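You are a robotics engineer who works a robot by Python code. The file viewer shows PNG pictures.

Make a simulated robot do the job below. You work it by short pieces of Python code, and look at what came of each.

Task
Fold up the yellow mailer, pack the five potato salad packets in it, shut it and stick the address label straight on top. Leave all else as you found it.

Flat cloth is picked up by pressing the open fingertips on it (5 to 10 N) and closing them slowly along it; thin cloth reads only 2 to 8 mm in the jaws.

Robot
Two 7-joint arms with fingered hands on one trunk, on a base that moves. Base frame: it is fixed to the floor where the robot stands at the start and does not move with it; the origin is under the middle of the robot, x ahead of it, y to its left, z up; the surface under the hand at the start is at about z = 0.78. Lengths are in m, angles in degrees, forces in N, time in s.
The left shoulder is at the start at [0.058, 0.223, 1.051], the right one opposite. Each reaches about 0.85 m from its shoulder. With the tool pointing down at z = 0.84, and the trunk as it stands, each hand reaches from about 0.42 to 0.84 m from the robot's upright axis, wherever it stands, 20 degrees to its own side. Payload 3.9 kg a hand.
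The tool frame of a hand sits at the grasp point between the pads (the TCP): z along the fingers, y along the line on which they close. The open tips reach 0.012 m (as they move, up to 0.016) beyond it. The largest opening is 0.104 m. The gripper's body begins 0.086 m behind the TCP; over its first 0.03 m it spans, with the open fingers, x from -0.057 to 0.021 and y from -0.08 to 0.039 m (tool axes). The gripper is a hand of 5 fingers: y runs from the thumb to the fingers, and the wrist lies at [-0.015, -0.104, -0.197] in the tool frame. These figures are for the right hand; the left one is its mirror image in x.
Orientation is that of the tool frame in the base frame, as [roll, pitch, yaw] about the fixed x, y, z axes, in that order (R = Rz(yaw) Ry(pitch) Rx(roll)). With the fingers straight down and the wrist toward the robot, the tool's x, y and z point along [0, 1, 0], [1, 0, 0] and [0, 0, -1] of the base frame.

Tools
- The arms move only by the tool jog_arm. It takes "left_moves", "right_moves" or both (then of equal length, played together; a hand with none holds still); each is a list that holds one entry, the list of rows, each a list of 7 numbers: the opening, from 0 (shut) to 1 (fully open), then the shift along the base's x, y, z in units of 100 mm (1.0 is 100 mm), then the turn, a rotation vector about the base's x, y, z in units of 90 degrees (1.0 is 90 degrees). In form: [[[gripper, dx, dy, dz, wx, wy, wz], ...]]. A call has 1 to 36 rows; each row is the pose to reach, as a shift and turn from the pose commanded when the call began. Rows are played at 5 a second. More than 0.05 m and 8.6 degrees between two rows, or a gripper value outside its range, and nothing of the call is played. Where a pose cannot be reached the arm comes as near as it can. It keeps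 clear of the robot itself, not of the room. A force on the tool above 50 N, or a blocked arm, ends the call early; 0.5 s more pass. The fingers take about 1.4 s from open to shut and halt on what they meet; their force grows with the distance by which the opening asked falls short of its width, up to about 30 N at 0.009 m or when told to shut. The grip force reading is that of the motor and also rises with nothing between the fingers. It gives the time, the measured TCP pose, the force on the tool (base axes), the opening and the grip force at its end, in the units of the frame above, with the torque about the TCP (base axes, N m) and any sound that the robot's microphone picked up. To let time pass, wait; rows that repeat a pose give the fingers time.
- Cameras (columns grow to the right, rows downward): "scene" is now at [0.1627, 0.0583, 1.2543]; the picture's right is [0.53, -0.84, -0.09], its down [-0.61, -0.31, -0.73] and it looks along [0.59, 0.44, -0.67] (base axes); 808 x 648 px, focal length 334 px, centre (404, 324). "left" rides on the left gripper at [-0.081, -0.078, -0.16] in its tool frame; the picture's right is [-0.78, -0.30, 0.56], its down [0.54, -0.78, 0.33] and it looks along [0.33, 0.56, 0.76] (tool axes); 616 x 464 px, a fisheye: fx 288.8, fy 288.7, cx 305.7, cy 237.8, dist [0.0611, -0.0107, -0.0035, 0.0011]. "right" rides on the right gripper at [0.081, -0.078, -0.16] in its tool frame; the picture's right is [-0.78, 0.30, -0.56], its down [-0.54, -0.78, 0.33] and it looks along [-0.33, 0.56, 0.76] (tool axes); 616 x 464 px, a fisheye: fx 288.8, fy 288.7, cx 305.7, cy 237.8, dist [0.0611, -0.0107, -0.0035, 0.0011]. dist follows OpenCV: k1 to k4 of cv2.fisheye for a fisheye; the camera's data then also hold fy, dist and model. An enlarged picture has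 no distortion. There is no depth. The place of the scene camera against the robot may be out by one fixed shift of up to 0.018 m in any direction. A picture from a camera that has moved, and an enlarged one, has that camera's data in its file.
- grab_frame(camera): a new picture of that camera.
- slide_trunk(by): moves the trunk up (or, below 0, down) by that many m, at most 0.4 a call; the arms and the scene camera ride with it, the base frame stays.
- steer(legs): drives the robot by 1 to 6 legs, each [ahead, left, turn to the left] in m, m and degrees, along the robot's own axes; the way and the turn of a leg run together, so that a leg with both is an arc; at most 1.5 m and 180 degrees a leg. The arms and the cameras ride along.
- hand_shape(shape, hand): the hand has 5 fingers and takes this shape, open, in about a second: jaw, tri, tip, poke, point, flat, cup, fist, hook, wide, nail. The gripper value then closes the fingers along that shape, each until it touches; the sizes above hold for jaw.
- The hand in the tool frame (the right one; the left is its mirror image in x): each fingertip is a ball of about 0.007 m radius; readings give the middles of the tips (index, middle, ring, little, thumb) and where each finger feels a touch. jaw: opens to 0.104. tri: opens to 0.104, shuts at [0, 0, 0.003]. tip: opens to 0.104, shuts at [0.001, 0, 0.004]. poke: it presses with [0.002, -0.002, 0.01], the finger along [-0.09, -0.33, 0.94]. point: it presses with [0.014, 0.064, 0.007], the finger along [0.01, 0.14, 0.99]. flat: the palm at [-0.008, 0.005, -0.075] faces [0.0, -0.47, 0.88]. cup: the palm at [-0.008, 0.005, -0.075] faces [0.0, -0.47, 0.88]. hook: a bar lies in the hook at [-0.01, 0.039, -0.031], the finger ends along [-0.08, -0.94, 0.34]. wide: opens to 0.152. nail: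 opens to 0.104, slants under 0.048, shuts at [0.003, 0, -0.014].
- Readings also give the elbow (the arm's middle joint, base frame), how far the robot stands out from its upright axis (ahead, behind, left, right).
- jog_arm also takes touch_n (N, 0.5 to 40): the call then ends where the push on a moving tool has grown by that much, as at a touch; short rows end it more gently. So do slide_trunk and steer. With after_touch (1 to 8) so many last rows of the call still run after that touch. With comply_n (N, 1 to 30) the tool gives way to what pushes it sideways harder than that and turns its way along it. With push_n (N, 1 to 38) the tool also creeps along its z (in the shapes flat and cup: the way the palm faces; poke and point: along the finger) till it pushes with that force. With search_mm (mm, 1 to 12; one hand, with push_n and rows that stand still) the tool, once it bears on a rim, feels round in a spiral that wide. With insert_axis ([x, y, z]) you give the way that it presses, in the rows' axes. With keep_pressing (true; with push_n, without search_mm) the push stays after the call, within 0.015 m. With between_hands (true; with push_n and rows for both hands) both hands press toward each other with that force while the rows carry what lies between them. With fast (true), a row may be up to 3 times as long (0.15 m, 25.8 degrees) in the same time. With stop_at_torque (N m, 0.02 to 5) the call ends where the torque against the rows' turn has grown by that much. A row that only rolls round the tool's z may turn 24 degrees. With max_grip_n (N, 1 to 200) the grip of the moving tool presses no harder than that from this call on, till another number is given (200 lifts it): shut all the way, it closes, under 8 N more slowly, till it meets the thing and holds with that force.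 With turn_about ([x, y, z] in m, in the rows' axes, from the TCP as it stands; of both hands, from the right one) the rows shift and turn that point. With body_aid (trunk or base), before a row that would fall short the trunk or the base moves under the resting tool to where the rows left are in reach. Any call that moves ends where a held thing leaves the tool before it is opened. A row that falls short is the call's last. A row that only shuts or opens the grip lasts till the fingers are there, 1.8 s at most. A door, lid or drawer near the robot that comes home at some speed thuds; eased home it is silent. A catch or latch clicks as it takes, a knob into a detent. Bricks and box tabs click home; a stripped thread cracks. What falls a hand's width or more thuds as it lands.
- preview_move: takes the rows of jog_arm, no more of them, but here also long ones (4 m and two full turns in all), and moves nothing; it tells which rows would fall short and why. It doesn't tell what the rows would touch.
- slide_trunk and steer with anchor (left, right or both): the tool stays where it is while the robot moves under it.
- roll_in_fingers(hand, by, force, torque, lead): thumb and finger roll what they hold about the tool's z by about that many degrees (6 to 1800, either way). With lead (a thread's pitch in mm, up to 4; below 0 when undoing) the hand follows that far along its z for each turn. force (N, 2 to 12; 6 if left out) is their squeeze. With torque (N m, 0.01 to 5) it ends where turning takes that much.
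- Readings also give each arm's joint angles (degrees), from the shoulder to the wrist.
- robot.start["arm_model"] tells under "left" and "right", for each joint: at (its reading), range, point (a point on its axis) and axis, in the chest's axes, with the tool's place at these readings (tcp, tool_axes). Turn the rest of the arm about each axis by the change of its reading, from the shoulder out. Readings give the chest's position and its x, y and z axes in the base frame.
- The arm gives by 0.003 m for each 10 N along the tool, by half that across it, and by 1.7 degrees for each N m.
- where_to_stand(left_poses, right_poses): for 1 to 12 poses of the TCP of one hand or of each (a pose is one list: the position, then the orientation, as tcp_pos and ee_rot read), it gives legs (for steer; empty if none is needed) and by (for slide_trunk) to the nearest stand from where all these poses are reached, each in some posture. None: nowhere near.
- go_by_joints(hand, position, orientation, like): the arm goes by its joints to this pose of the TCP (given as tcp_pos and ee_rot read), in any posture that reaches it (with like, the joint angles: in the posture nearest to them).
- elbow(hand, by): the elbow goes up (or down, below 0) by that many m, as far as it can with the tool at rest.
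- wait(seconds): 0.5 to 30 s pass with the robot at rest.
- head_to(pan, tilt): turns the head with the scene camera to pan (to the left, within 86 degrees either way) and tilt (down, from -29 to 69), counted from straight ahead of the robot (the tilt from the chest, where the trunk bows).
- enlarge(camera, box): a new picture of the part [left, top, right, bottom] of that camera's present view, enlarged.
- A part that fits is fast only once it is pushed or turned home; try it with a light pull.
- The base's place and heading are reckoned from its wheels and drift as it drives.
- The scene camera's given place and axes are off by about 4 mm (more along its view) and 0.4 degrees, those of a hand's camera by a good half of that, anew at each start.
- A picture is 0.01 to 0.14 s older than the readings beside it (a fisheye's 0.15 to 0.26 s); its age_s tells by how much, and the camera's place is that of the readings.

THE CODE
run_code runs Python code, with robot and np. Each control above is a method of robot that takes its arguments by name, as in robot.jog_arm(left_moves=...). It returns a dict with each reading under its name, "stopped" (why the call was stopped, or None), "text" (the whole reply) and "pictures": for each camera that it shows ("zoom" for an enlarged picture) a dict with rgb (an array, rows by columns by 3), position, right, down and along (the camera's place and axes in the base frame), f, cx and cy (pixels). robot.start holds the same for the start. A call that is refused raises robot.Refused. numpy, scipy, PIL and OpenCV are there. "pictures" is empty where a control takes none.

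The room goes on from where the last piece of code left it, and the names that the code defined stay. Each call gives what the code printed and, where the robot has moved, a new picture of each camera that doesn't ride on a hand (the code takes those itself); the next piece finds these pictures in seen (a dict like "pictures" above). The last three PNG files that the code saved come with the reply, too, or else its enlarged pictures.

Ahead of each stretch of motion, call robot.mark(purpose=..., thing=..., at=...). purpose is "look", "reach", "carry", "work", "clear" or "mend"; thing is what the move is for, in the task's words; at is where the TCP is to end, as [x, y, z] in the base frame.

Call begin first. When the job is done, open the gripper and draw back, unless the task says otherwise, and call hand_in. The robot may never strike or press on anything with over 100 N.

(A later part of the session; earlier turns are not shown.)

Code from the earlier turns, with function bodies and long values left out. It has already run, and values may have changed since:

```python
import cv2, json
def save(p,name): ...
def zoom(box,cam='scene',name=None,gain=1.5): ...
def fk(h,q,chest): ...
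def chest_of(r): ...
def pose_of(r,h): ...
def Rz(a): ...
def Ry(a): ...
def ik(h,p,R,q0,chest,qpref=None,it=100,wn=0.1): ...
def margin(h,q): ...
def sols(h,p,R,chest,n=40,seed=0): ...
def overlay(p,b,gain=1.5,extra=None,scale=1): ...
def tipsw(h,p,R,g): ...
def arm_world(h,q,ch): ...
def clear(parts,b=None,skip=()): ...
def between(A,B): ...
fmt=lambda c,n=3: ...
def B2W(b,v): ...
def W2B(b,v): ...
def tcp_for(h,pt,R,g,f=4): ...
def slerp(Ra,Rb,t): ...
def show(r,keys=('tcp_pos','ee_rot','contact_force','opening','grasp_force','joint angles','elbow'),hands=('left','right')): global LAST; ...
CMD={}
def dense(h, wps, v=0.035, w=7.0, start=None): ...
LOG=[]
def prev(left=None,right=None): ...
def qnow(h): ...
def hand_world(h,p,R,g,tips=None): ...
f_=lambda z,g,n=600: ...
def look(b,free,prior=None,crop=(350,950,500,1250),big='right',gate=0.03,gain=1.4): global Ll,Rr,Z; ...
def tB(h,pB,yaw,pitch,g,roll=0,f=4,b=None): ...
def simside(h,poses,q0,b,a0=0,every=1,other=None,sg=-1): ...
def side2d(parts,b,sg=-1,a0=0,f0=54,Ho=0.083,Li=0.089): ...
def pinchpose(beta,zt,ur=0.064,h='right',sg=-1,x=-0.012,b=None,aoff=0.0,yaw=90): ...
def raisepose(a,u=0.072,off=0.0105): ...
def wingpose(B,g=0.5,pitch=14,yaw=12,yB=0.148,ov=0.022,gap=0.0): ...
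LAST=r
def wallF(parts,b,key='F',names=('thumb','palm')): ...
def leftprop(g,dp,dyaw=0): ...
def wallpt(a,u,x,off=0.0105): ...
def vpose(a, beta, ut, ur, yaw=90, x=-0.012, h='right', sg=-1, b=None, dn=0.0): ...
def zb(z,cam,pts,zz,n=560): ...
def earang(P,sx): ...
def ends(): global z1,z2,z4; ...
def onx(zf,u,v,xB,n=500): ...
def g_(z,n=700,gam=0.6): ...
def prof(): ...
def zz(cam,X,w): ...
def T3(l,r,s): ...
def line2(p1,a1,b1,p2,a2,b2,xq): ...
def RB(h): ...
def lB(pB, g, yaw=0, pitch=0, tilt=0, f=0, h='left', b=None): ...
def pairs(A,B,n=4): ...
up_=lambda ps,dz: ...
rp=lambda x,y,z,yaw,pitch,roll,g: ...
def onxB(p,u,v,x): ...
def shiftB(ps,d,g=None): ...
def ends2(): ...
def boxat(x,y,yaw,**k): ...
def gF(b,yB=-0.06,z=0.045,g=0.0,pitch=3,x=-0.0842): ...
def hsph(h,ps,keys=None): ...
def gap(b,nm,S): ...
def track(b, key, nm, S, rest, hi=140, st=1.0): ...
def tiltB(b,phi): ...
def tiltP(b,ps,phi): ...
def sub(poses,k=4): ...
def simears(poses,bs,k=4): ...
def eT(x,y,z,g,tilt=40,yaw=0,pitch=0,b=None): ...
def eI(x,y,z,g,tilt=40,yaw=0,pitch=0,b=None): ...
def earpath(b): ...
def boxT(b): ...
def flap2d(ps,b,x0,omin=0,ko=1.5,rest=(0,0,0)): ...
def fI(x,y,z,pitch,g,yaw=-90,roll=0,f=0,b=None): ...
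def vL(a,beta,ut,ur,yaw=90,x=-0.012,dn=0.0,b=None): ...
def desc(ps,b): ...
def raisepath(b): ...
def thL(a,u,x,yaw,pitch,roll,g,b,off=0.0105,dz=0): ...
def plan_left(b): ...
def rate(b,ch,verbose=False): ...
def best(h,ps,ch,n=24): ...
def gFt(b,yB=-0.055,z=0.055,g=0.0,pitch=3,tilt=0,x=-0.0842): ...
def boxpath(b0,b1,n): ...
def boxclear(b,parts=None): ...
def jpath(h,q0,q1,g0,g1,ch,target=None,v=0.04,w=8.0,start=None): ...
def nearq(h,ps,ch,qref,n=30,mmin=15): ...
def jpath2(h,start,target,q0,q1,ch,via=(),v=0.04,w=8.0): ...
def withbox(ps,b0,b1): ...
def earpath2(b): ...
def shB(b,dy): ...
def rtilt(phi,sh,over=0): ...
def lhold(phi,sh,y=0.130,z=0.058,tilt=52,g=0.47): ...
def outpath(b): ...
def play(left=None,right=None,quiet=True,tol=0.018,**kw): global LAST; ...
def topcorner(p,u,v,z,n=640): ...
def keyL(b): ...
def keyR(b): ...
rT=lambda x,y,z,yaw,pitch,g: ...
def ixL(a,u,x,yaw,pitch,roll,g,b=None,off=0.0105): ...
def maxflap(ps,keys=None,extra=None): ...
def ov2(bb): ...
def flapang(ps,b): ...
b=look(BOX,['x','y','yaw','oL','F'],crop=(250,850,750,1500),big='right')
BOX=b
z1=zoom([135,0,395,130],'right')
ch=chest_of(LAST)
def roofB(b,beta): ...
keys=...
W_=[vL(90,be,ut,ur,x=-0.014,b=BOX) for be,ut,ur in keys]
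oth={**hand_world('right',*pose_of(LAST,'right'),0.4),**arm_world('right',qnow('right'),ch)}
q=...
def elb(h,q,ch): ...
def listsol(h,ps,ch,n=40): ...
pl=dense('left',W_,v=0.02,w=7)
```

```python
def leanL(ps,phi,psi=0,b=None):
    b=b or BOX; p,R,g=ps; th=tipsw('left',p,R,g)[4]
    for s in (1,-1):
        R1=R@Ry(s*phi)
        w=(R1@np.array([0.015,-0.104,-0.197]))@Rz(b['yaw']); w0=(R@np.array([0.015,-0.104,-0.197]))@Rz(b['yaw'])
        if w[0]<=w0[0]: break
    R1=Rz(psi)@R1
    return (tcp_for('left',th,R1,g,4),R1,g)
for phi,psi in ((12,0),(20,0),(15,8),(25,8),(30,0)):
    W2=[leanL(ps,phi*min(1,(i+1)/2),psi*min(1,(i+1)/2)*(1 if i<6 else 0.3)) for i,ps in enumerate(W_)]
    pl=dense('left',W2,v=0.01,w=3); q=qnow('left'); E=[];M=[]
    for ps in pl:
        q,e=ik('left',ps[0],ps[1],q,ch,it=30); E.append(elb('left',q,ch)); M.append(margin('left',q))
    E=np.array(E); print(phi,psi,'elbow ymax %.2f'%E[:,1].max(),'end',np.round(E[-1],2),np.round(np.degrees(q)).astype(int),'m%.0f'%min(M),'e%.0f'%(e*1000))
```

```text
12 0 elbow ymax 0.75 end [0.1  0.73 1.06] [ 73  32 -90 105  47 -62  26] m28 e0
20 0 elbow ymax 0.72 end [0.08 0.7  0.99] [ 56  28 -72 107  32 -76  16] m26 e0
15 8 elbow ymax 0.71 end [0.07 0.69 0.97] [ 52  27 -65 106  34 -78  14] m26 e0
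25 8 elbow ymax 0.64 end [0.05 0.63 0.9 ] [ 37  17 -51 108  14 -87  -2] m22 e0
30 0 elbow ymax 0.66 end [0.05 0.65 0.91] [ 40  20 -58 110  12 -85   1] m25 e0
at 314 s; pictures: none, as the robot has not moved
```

```python
W2=[leanL(ps,22*min(1,(i+1)/2),8*min(1,(i+1)/2)*(1 if i<6 else 0.3)) for i,ps in enumerate(W_)]
q=qnow('left')
for (be,ut,ur),ps in zip(keys,W2):
    q,e=ik('left',ps[0],ps[1],q,ch,it=80,wn=0.02); parts={**hand_world('left',*ps),**arm_world('left',q,ch)}
    print(be,'g%.2f'%ps[2],np.round([W2B(BOX,t) for t in tipsw('left',*ps)],3)[[0,3,4]].tolist(),'e%.0f'%(e*1000),np.round(np.degrees(q)).astype(int),'m%.0f'%margin('left',q),fmt(clear(parts,roofB(BOX,be),('FL','BL')),6),'oth %.0f'%(between(parts,oth)[0]*1000))
pl=dense('left',W2[:5],v=0.014,w=7); print(len(pl))
robot.mark(purpose='work',thing='left side wall of the yellow mailer',at=pl[-1][0].round(3).tolist())
r=play(left=pl,touch_n=9); show(r)
BOX.update(oL=90,sL=45,iL=45)
b=look(BOX,['x','y','yaw','oL','sL'],crop=(250,850,750,1500),big='right')
```

```text
80 g0.64 [[-0.014, 0.128, 0.134], [0.027, 0.162, 0.131], [-0.023, 0.14, 0.054]] e0 [ -7   6 -13  99 -22  33  38] m29 idx/iL:2 thumb/oL:5 mid/iL:6 ring/iL:15 thumb/sL:23 thumb/iL:29 oth 117
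60 g0.69 [[-0.015, 0.105, 0.134], [0.018, 0.145, 0.146], [-0.014, 0.137, 0.053]] e0 [ -9   2 -15 107 -33  16  26] m25 idx/iL:-2 thumb/oL:2 mid/iL:5 ring/iL:17 thumb/sL:22 thumb/iL:29 oth 99
40 g0.71 [[-0.012, 0.087, 0.126], [0.021, 0.123, 0.145], [-0.014, 0.137, 0.052]] e0 [ -2  15 -26 114 -33  -9  32] m30 idx/iL:-3 thumb/oL:2 mid/iL:4 ring/iL:15 thumb/sL:22 thumb/iL:28 oth 79
20 g0.69 [[-0.011, 0.073, 0.11], [0.023, 0.105, 0.136], [-0.014, 0.137, 0.051]] e0 [ 10  25 -39 118 -23 -31  30] m26 idx/iL:-4 thumb/oL:2 mid/iL:2 ring/iL:12 thumb/sL:20 thumb/iL:26 oth 63
0 g0.64 [[-0.01, 0.067, 0.091], [0.025, 0.092, 0.121], [-0.014, 0.137, 0.049]] e0 [ 21  28 -47 119 -10 -48  25] m25 idx/iL:-4 mid/iL:1 thumb/oL:2 ring/iL:9 thumb/sL:18 thumb/iL:25 oth 51
-20 g0.57 [[-0.009, 0.066, 0.07], [0.026, 0.084, 0.104], [-0.014, 0.137, 0.046]] e0 [ 29  26 -51 117   0 -61  19] m27 idx/iL:-5 mid/iL:-1 thumb/oL:2 ring/iL:6 thumb/sL:16 lit/iL:21 oth 46
-40 g0.48 [[-0.017, 0.073, 0.051], [0.021, 0.08, 0.086], [-0.014, 0.137, 0.042]] e0 [ 37  27 -54 114  13 -68  12] m30 idx/iL:-4 mid/iL:-1 thumb/oL:2 ring/iL:6 thumb/sL:15 lit/iL:18 oth 48
-60 g0.35 [[-0.017, 0.085, 0.035], [0.021, 0.086, 0.07], [-0.014, 0.137, 0.037]] e0 [ 41  24 -56 111  18 -76   9] m33 idx/iL:-3 mid/iL:-1 thumb/oL:2 ring/iL:5 thumb/sL:11 lit/iL:14 oth 51
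-75 g0.24 [[-0.018, 0.098, 0.026], [0.021, 0.095, 0.06], [-0.014, 0.137, 0.033]] e0 [ 43  22 -58 109  21 -82   7] m33 idx/iL:-2 mid/iL:-0 thumb/oL:2 ring/iL:3 thumb/sL:9 lit/iL:10 oth 53
-85 g0.15 [[-0.018, 0.107, 0.023], [0.021, 0.102, 0.056], [-0.014, 0.137, 0.03]] e0 [ 44  22 -58 108  22 -84   6] m31 idx/iL:-1 mid/iL:-0 ring/iL:2 thumb/oL:2 lit/iL:7 thumb/sL:9 oth 56
12
t 317.2 stopped: None
  left tcp_pos [0.3906, 0.4764, 0.8592] ee_rot [145.0, -18.3, 80.8] contact [-3.2, 2.4, 4.2] opening 0.0661 grasp_f 5.1 joint a [19.0, 26.1, -45.0, 119.8, -10.2, -48.1, 22.0] elbow [-0.0515, 0.6482, 0.8701]
  right tcp_pos [0.5029, 0.4142, 0.7951] ee_rot [-179.4, 0.7, -165.0] contact [-0.1, -5.2, 19.7] opening 0.0423 grasp_f 0.2 joint a [78.7, 21.4, -95.5, 58.3, 116.6, -51.7, -61.9] elbow [0.3773, 0.0799, 1.0801]
  > left_touch: [[-0.0074, 0.0388, 0.0089], -, -, -, [0.0003, -0.0336, 0.006]]
  > right_touch: [[0.0095, 0.0285, 0.0114], -, -, -, -]
  > left joints allow a turn about the tool's z of: [280.0, -50.0]
sfit {'x': '0.4889±1.0', 'y': '0.4326±0.5', 'yaw': '60.2±0.3', 'oL': '82.4±3.1', 'sL': '-67.1±6.9'} n [193, 275, 666] med 4.8 in2mm 31%
left [[-0.01, 0.068, 0.094], [0.006, 0.076, 0.099], [0.018, 0.084, 0.104], [0.025, 0.096, 0.117], [-0.012, 0.138, 0.053]]
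right [[0.007, 0.002, 0.008], [0.019, -0.009, 0.009], [0.031, -0.019, 0.011], [0.041, -0.029, 0.024], [-0.029, -0.042, 0.009]]
at 317 s; pictures: scene, a.png, b.png
```

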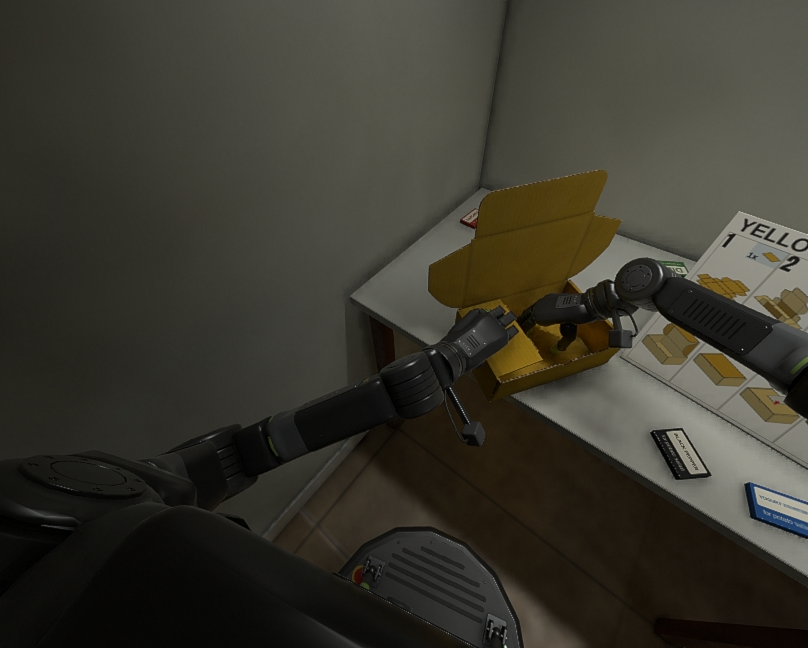

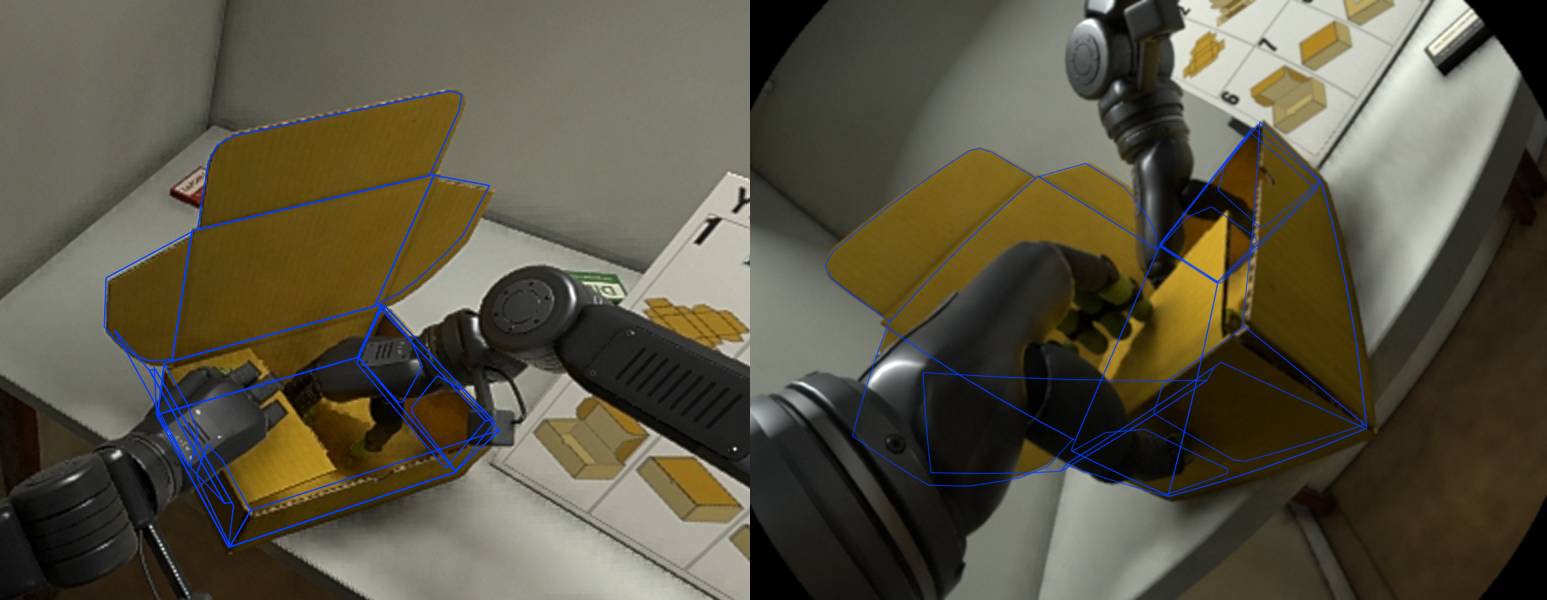

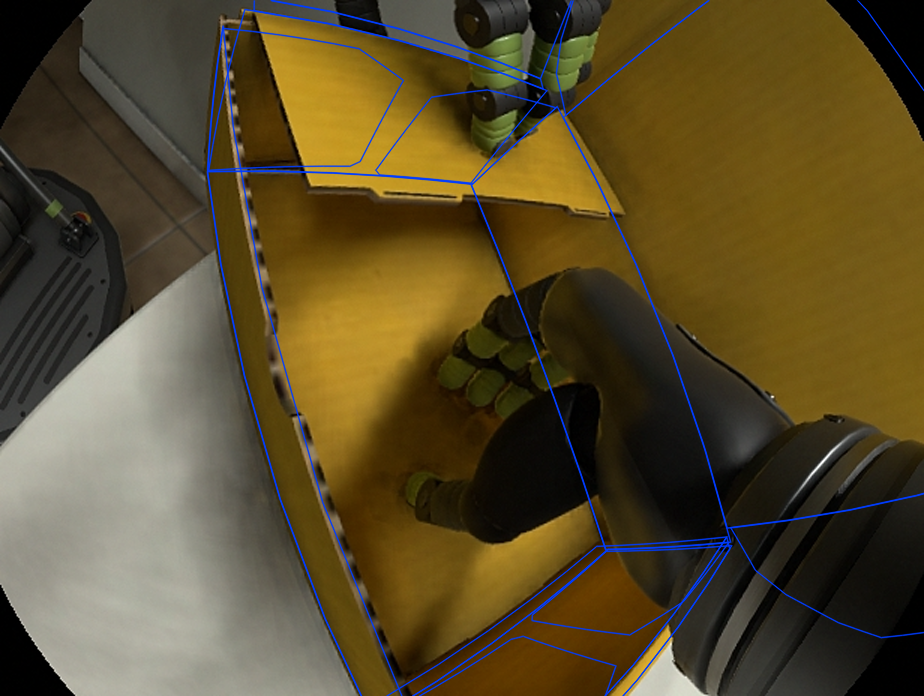

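```python
BOX.update(oL=90,sL=45,iL=45)
pl=dense('left',W2[5:9],v=0.009,w=4); print(len(pl))
robot.mark(purpose='work',thing='left side wall of the yellow mailer',at=pl[-1][0].round(3).tolist())
r=play(left=pl,touch_n=14); show(r)
BOX.update(oL=90,sL=82,iL=82)
b=look(BOX,None,crop=(250,850,750,1500),big='right')
```

```text
12
  [left is [1. 2. 4.] mm off its aim]
t 320.2 stopped: None
  left tcp_pos [0.3797, 0.4805, 0.8207] ee_rot [-175.2, -22.1, 61.2] contact [-3.7, 3.3, 2.8] opening 0.0319 grasp_f 12.6 joint a [40.2, 20.4, -53.7, 109.4, 18.5, -83.7, 4.1] elbow [0.0552, 0.6533, 0.9154]
  right tcp_pos [0.5039, 0.4131, 0.797] ee_rot [-179.5, 0.6, -164.9] contact [-1.2, -5.1, 22.3] opening 0.041 grasp_f 0.1 joint a [78.7, 21.4, -95.4, 58.4, 116.7, -51.8, -62.0] elbow [0.3773, 0.0799, 1.0801]
  > left_touch: [[-0.0059, 0.0169, 0.0057], -, -, -, [0.0022, -0.0135, 0.0018]]
  > right_touch: [[0.0097, 0.0284, 0.0128], -, -, -, -]
  > left joints allow a turn about the tool's z of: [200.0, -100.0]
left [[-0.014, 0.095, 0.03], [0.0, 0.097, 0.037], [0.014, 0.098, 0.046], [0.023, 0.095, 0.064], [-0.01, 0.136, 0.038]]
right [[0.006, -0.001, 0.009], [0.019, -0.012, 0.011], [0.031, -0.022, 0.013], [0.041, -0.032, 0.026], [-0.028, -0.045, 0.011]]
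at 320 s; pictures: scene, a.png, b.png
```

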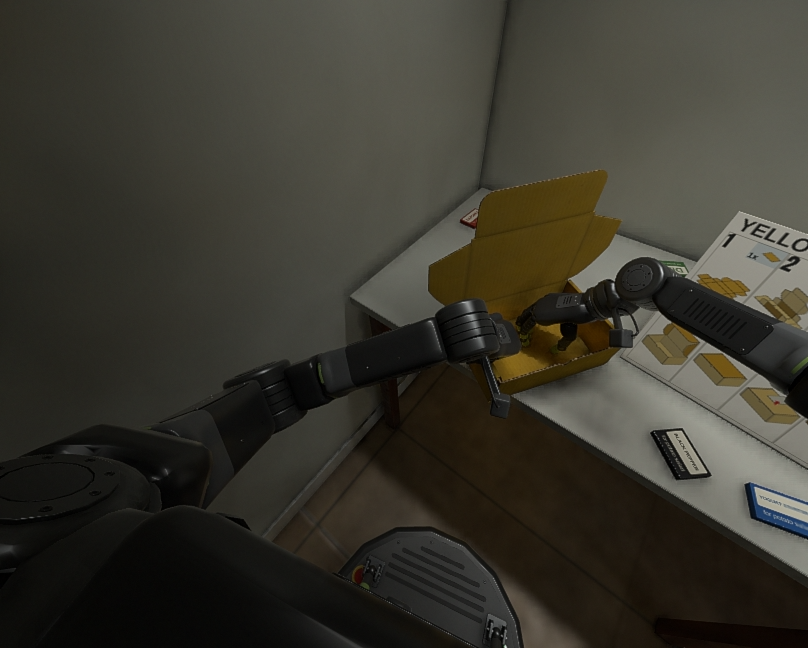

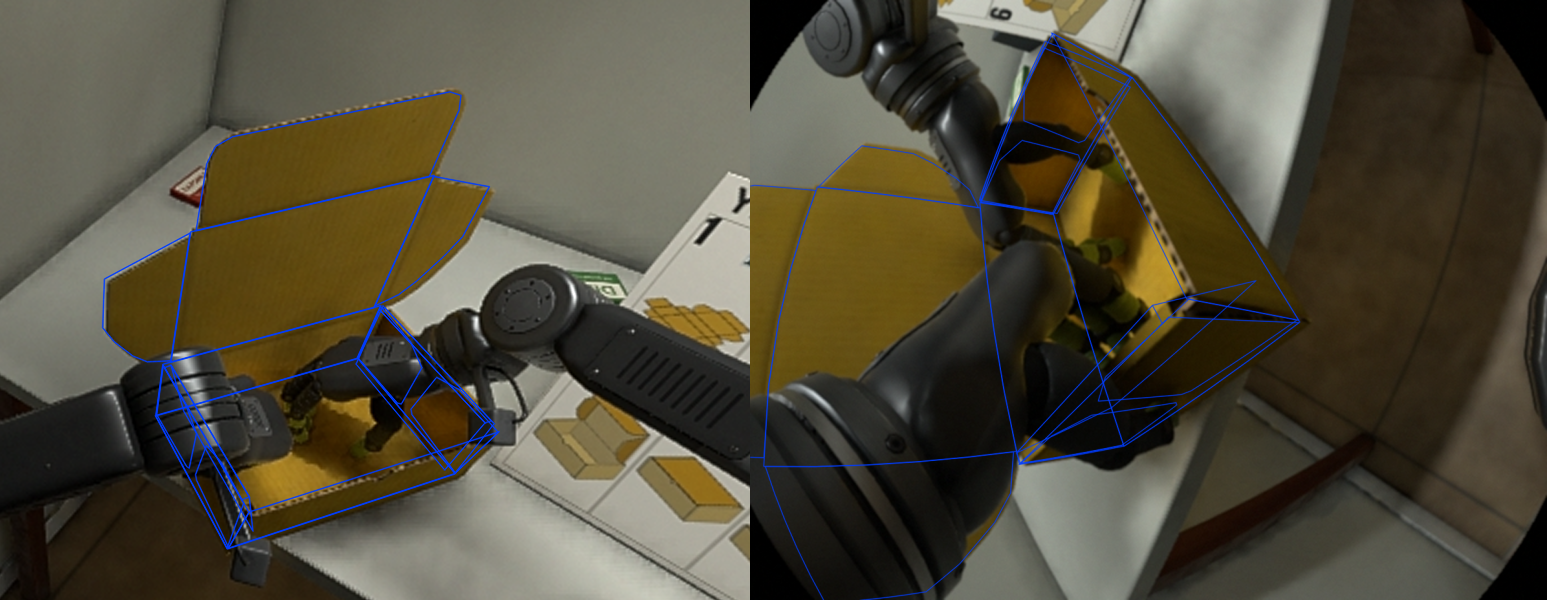

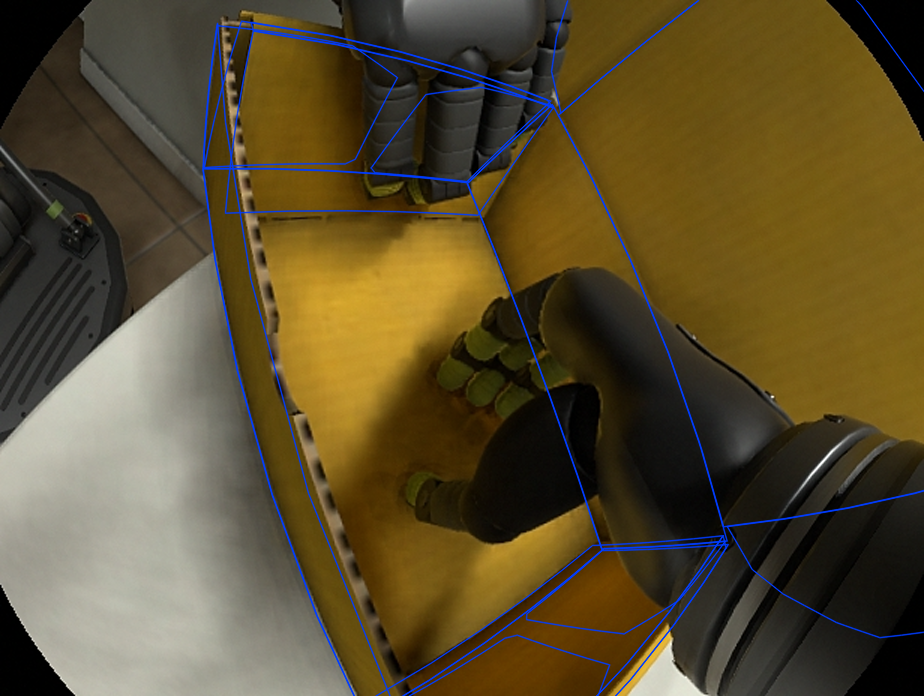

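```python
p9,R9,g9=W2[9]
Rp=slerp(W2[8][1],R9,0.5)
def pinchL(z,g,y=0.1225,x=-0.013,R=None): return (B2W(BOX,(x,y,z)),Rp if R is None else R,g)
print(W2B(BOX,CMD['left'][0]),W2B(BOX,p9))
pl=dense('left',[pinchL(0.030,0.17,0.120)+(2,),pinchL(0.029,0.09,0.1225)+(2,),pinchL(0.028,0.0,0.1235)+(2,)])
robot.mark(purpose='work',thing='left side wall of the yellow mailer',at=pl[-1][0].round(3).tolist())
r=play(left=pl); show(r)
print([l for l in r['text'].split('\n') if 'sound' in l or 'hear' in l or 'click' in l])
BOX.update(sL=88,iL=88)
b=look(BOX,None,crop=(250,850,750,1500),big='right')
```

```text
[-0.0142  0.1166  0.0339] [-0.0144  0.121   0.0306]
  [left is [-2.  2.  4.] mm off its aim]
t 322.1 stopped: None
  left tcp_pos [0.371, 0.4853, 0.8149] ee_rot [-173.5, -22.0, 60.5] contact [-7.6, 3.4, 9.1] opening 0.0197 grasp_f 28.2 joint a [39.9, 21.1, -53.8, 109.8, 19.1, -84.6, 3.6] elbow [0.0521, 0.653, 0.9151]
  right tcp_pos [0.5034, 0.4137, 0.7944] ee_rot [-179.2, 0.7, -165.2] contact [0.2, -4.5, 19.9] opening 0.0428 grasp_f 0.1 joint a [78.7, 21.4, -95.5, 58.3, 116.6, -51.7, -61.9] elbow [0.3744, 0.0817, 1.0781]
  > left_touch: [[-0.0057, 0.0058, 0.0019], [0.0111, 0.0055, 0.0012], [0.027, 0.0059, -0.0003], -, [0.002, -0.0038, -0.0008]]
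  > right_touch: [[0.0097, 0.0295, 0.0109], [-0.007, 0.0266, 0.0125], -, -, -]
  > left joints allow a turn about the tool's z of: [200.0, -100.0]
[]
left [[-0.017, 0.118, 0.028], [-0.002, 0.116, 0.034], [0.013, 0.116, 0.041], [0.022, 0.11, 0.057], [-0.011, 0.136, 0.035]]
right [[0.009, -0.0, 0.007], [0.019, -0.012, 0.007], [0.032, -0.022, 0.01], [0.041, -0.032, 0.023], [-0.028, -0.044, 0.008]]
at 322 s; pictures: scene, a.png, b.png
```

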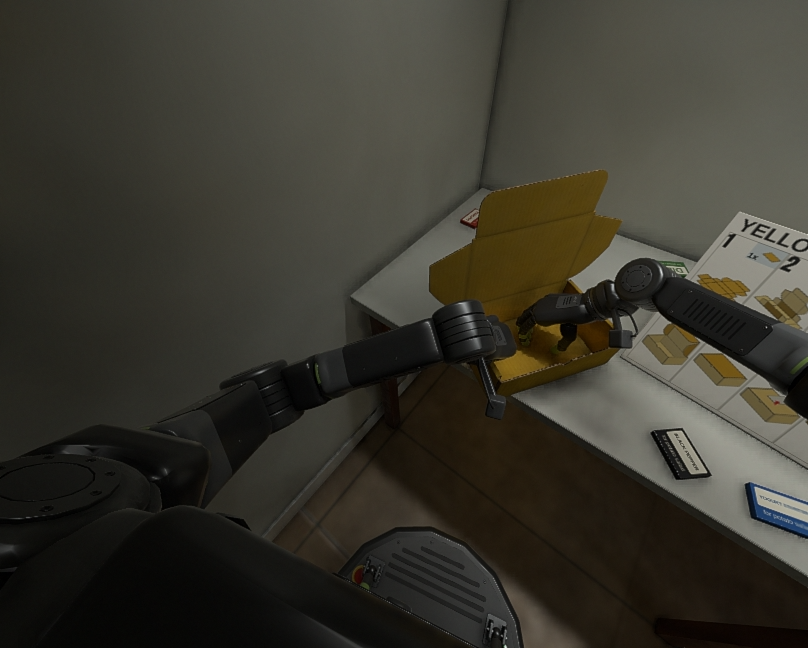

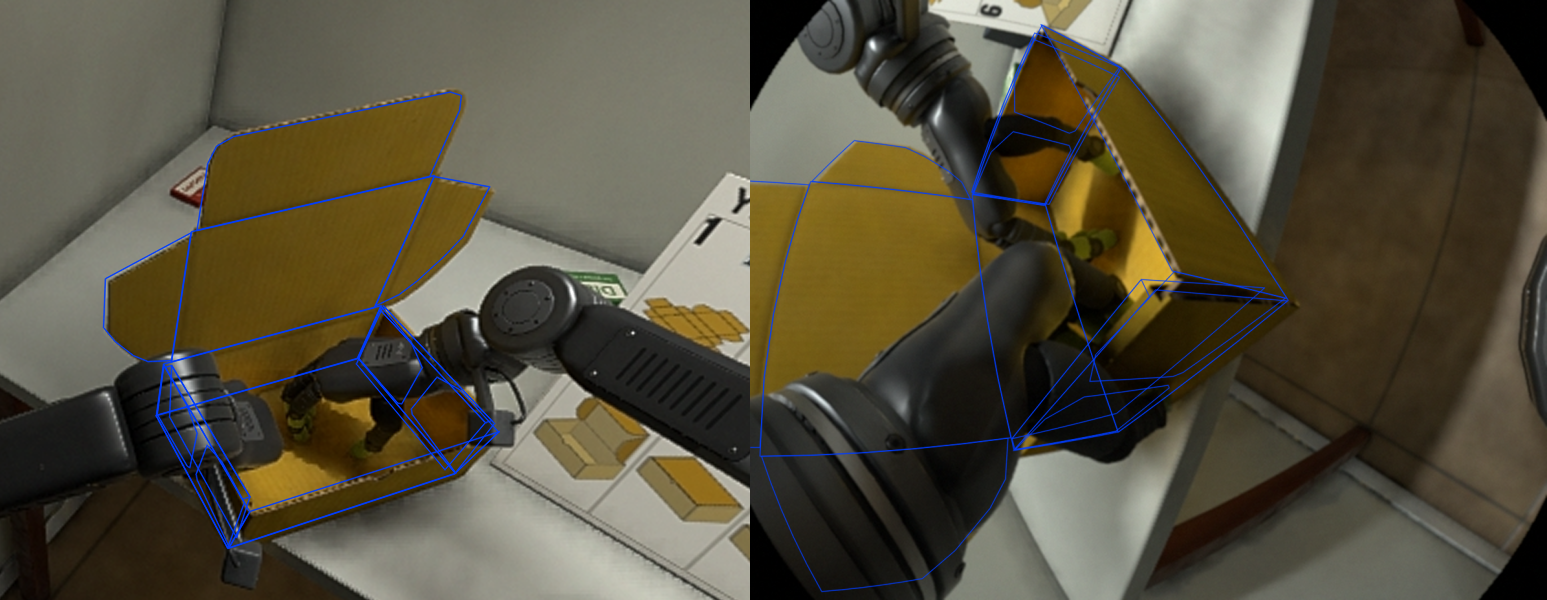

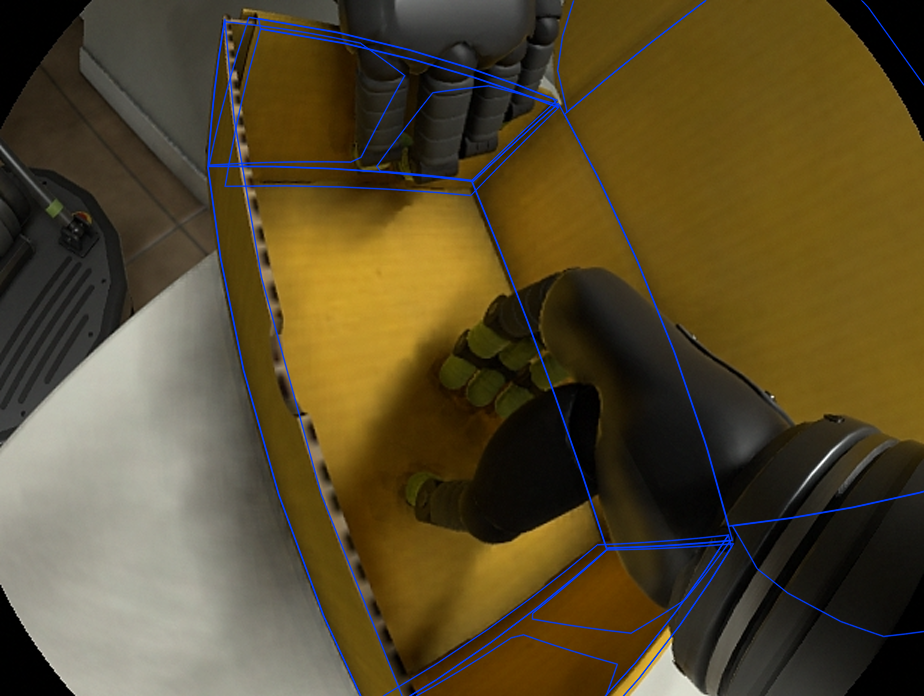

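```python
print(r['text'][:600]); print([ (i,[l for l in t.split('\n') if 'click' in l]) for i,t in enumerate(LOG) if 'click' in t])
z1=zoom([140,0,390,160],'right')
save(cv2.resize(np.clip(z1['rgb']*1.9,0,255).astype(np.uint8),None,fx=2.0,fy=2.0,interpolation=cv2.INTER_CUBIC),'a.png')
z2=zoom([270,170,450,330],'left')
save(cv2.resize(np.clip(z2['rgb']*1.9,0,255).astype(np.uint8),None,fx=1.5,fy=1.5,interpolation=cv2.INTER_CUBIC),'b.png')
```

```text
time: 322.1
left_tcp_pos: [0.371, 0.4853, 0.8149]
left_ee_rot: [-173.5, -22.0, 60.5]
left_contact_force: [-7.6, 3.4, 9.1]
left_moment: [-0.03, -0.1, 0.03]
left_opening: 0.0197
left_grasp_force: 28.2
left_shape: jaw
left_fingertips: [[-0.0063, 0.0091, 0.001], [0.01, 0.0109, 0.0008], [0.0267, 0.0107, -0.0004], [0.0414, 0.0155, -0.0125], [0.0017, -0.009, -0.0012]]
left_touch: [[-0.0057, 0.0058, 0.0019], [0.0111, 0.0055, 0.0012], [0.027, 0.0059, -0.0003], -, [0.002, -0.0038, -0.0008]]
left_joint angles: [39.9, 21.1, -53.8, 109.8, 19.1, -84.6, 3.6]
left_elbow: [0.0521, 0.653, 0.9151]
right_tcp_pos:
[(79, ['heard: click, click'])]
at 322 s; pictures: a.png, b.png
```

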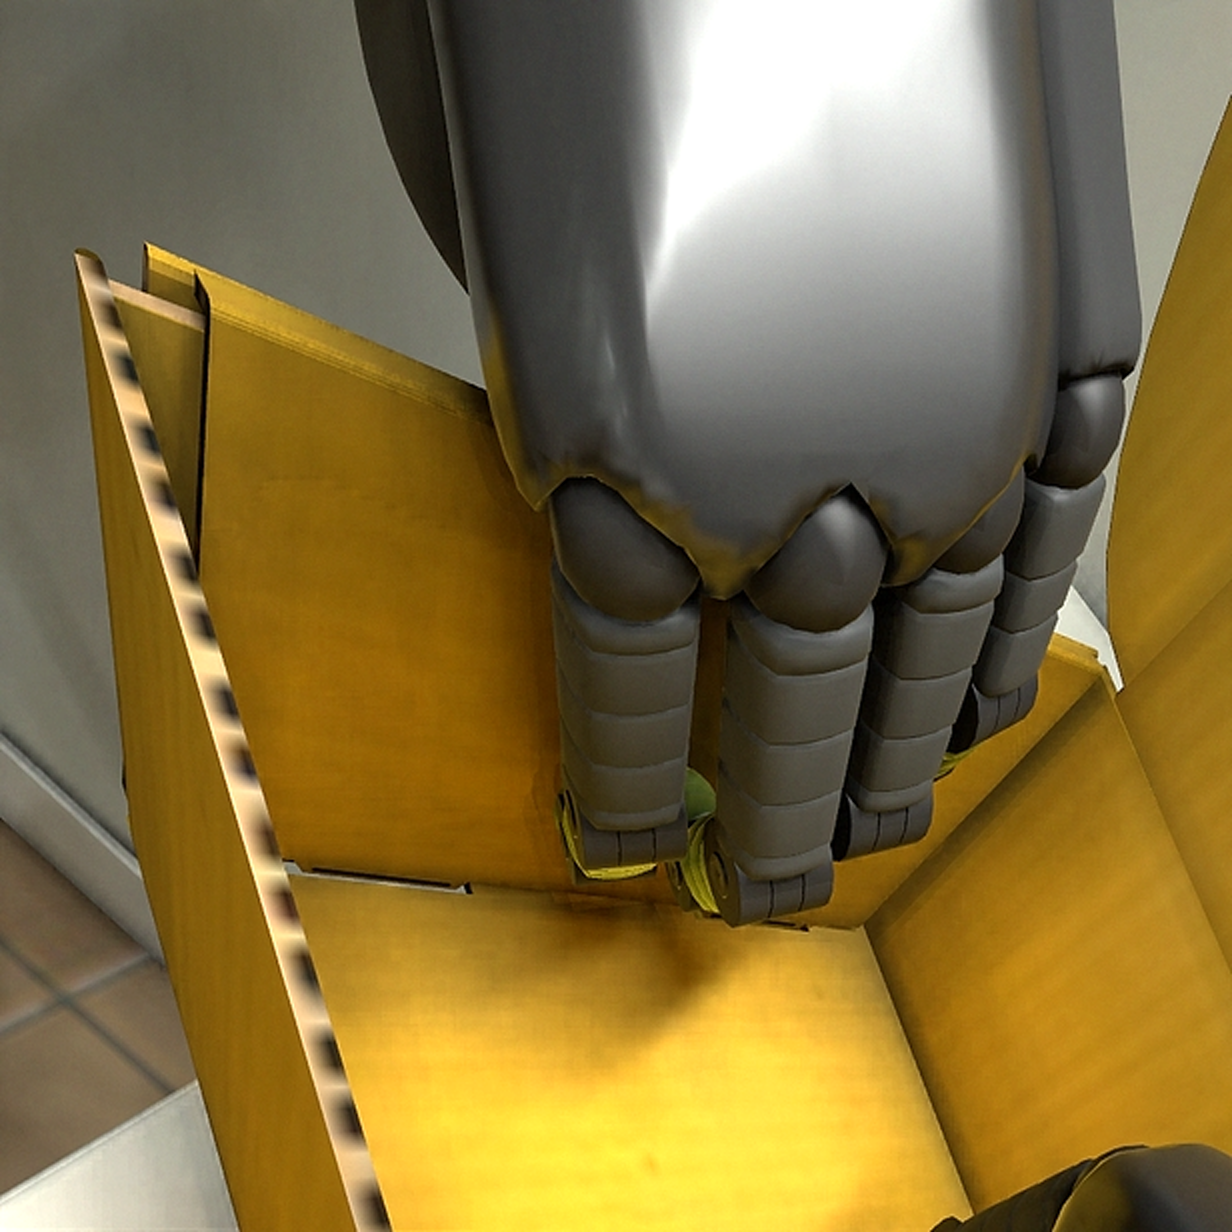

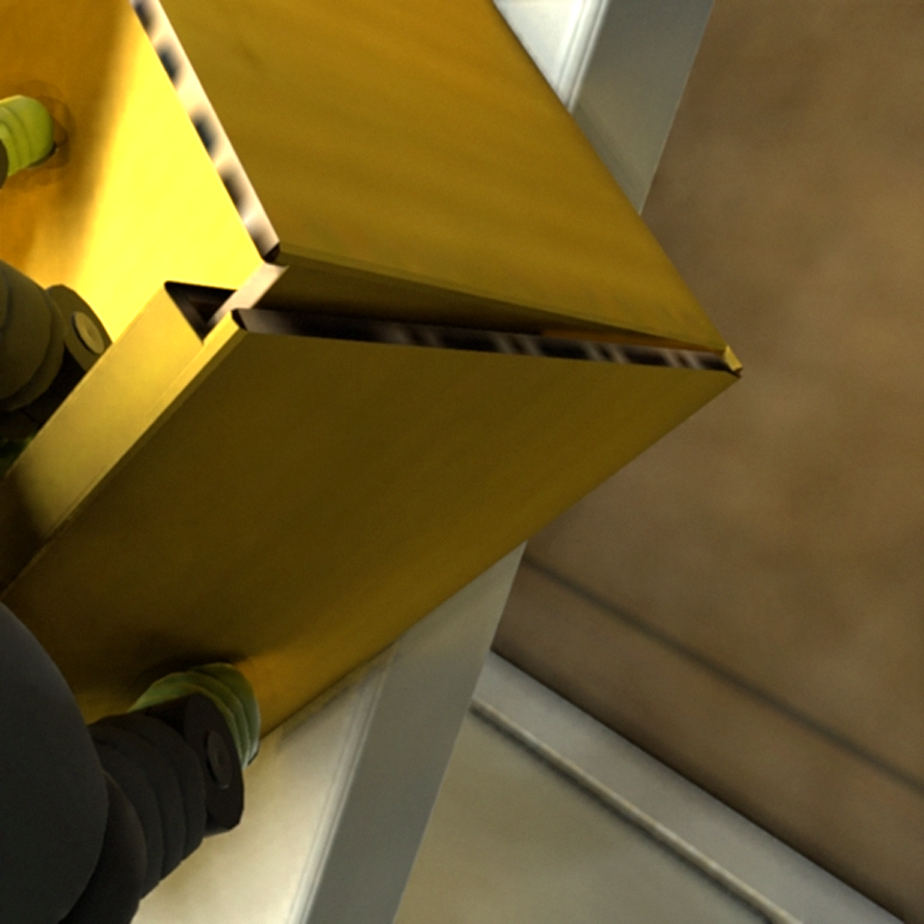

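```python
pl=dense('left',[pinchL(0.019,0.0,0.1275)+(4,)])
robot.mark(purpose='work',thing='left side wall of the yellow mailer, tabs into slots',at=pl[-1][0].round(3).tolist())
r=play(left=pl); show(r)
print([l for l in r['text'].split('\n') if 'hear' in l])
b=look(BOX,None,crop=(250,850,750,1500),big='right')
z1=zoom([140,0,390,160],'right')
save(cv2.resize(np.clip(z1['rgb']*1.9,0,255).astype(np.uint8),None,fx=1.6,fy=1.6,interpolation=cv2.INTER_CUBIC),'b.png')
```

```text
[left is [ 2. -0. 13.] mm off its aim]
t 323.5 stopped: None
  left tcp_pos [0.3716, 0.4847, 0.8152] ee_rot [-174.5, -22.3, 60.6] contact [-4.4, -0.1, 23.4] opening 0.0141 grasp_f 29.9 joint a [39.3, 21.6, -53.7, 110.3, 18.6, -83.5, 3.7] elbow [0.0492, 0.6578, 0.9168]
  right tcp_pos [0.5046, 0.4129, 0.7947] ee_rot [-179.3, 0.8, -165.4] contact [1.3, -3.9, 19.2] opening 0.0425 grasp_f 0.1 joint a [78.6, 21.3, -95.5, 58.1, 116.6, -51.6, -62.0] elbow [0.3744, 0.0817, 1.0781]
  > left_touch: [[-0.0047, 0.0061, 0.0021], [0.0115, 0.0057, 0.0018], [0.0279, 0.0061, -0.0001], -, [0.0033, -0.0032, -0.0001]]
  > right_touch: [[0.01, 0.0299, 0.0112], [-0.0068, 0.0272, 0.012], -, -, -]
  > left joints allow a turn about the tool's z of: [200.0, -100.0]
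[]
left [[-0.016, 0.117, 0.028], [-0.001, 0.116, 0.034], [0.015, 0.115, 0.043], [0.022, 0.112, 0.06], [-0.01, 0.133, 0.034]]
right [[0.008, -0.001, 0.007], [0.019, -0.013, 0.008], [0.032, -0.023, 0.011], [0.041, -0.034, 0.024], [-0.028, -0.045, 0.008]]
at 324 s; pictures: scene, a.png, b.png
```

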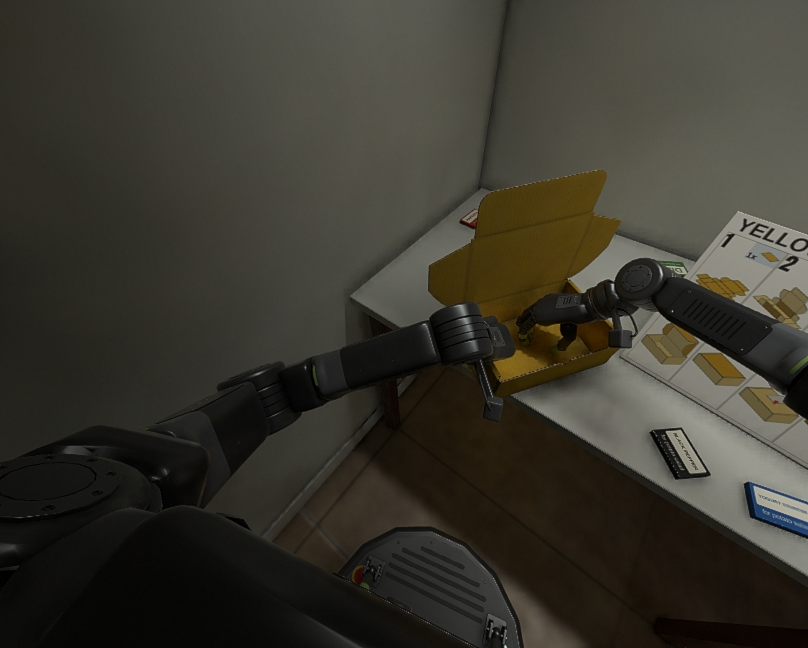

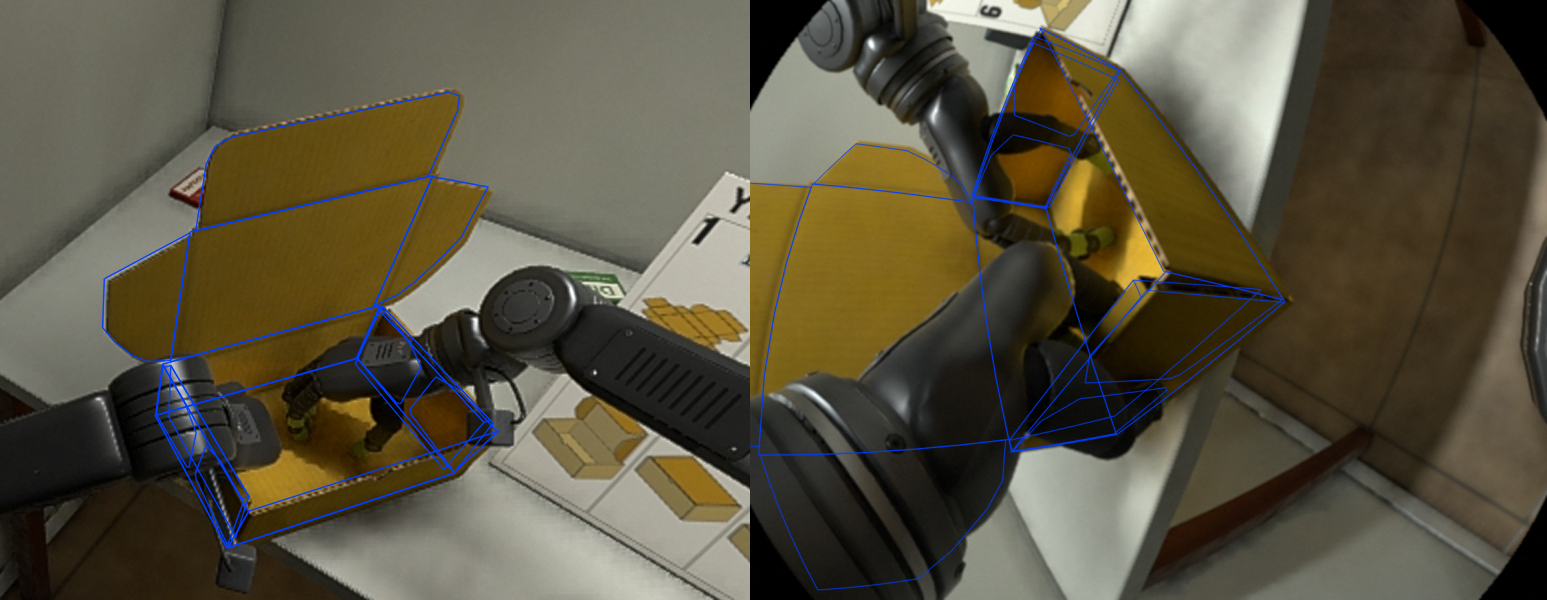

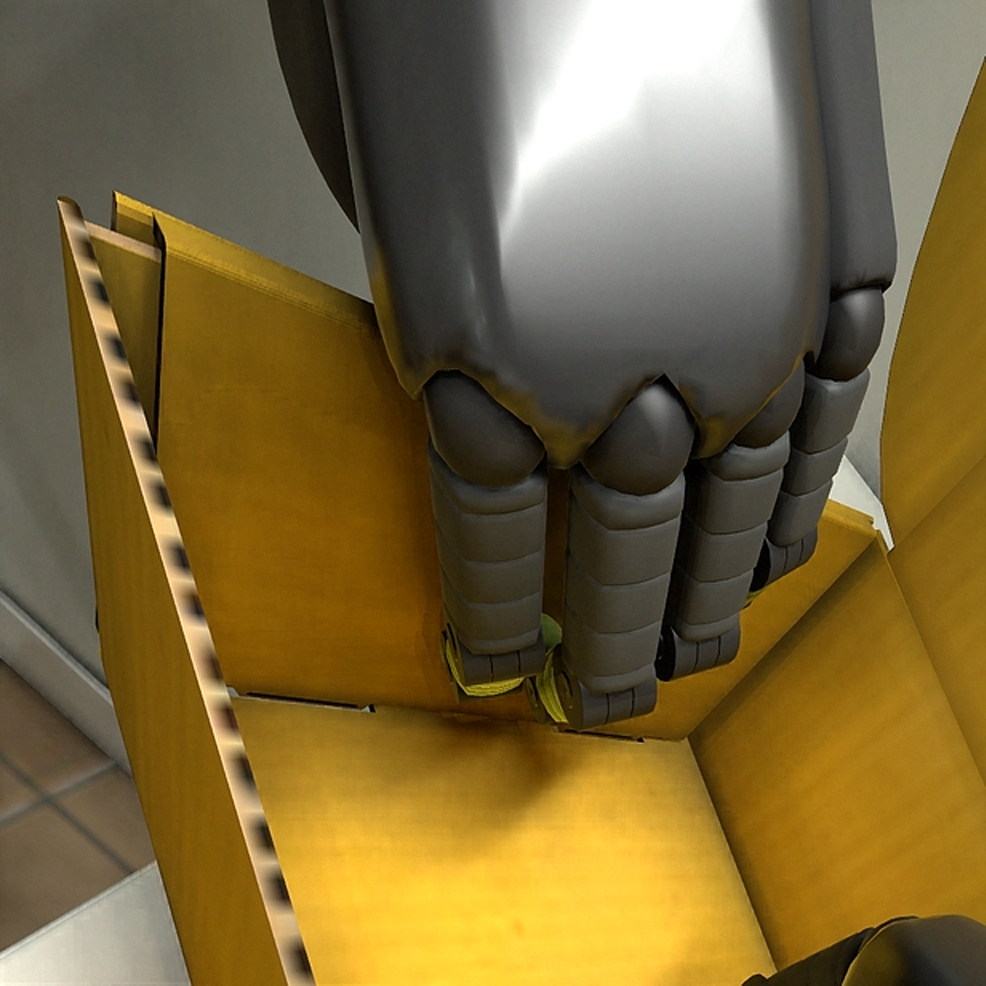

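```python
def zsave(z,name,gain=1.9,k=1.5): save(cv2.resize(np.clip(z['rgb']*gain,0,255).astype(np.uint8),None,fx=k,fy=k,interpolation=cv2.INTER_CUBIC),name)
za=zoom([150,85,330,155],'right'); zb=zoom([250,380,400,464],'right'); zc=zoom([270,180,400,280],'left')
zsave(za,'a.png',1.6,2); zsave(zb,'b.png',2.5,1.6); zsave(zc,'c.png',1.6,1.4)
print(LOG[79][:1500])
```

```text
time: 246.8
left_tcp_pos: [0.3545, 0.4575, 0.7989]
left_ee_rot: [179.3, 16.1, 77.7]
left_contact_force: [5.5, 14.3, -0.5]
left_moment: [0.21, -0.22, 0.69]
left_opening: 0.0571
left_grasp_force: 0.0
left_shape: jaw
left_fingertips: [[-0.0066, 0.0334, 0.0039], [0.011, 0.0364, 0.0039], [0.0264, 0.0355, -0.0002], [0.043, 0.0377, -0.012], [-0.0013, -0.0369, 0.003]]
left_touch: [[-0.011, 0.036, 0.0112], -, [0.0303, 0.0368, 0.0071], -, [-0.0084, -0.0238, -0.0658]]
left_joint angles: [3.0, 26.8, -6.6, 123.4, 36.5, -76.7, 16.3]
left_elbow: [0.0038, 0.6425, 0.8654]
right_tcp_pos: [0.3993, 0.4239, 0.8534]
right_ee_rot: [110.6, -16.9, 155.3]
right_contact_force: [-4.5, -13.0, 5.5]
right_moment: [-0.48, 0.23, 0.19]
right_opening: 0.0537
right_grasp_force: 0.1
right_shape: jaw
right_fingertips: [[0.006, 0.0329, 0.0034], [-0.0119, 0.0328, 0.0045], [-0.027, 0.0326, 0.0001], [-0.0427, 0.0344, -0.0122], [-0.001, -0.0381, 0.0031]]
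right_touch: [-, -, -, -, [0.0027, -0.0427, 0.0106]]
right_joint angles: [49.1, 19.2, -92.1, 82.5, 66.7, 37.1, 0.3]
right_elbow: [0.2064, -0.0402, 0.9395]
right joints allow a turn about the tool's z of: [80.0, -190.0]
trunk travel left (down, up): [-0.274, 0.118]
robot x, y, heading: [-0.043, 0.2704, -0.4]
stands out: [0.498, 0.382, 0.44, 0.377]
chest position: [-0.0576, 0.2749, 1.1591]
chest axes: [[0.9986, -0.0052, -0.0517], [0.0051, 1.0, -0.0009], [0.0517, 0.0007, 0.9987]]
head pan, tilt: [22.0, 48.0]
heard: click, click
at 324 s; pictures: a.png, b.png, c.png
```

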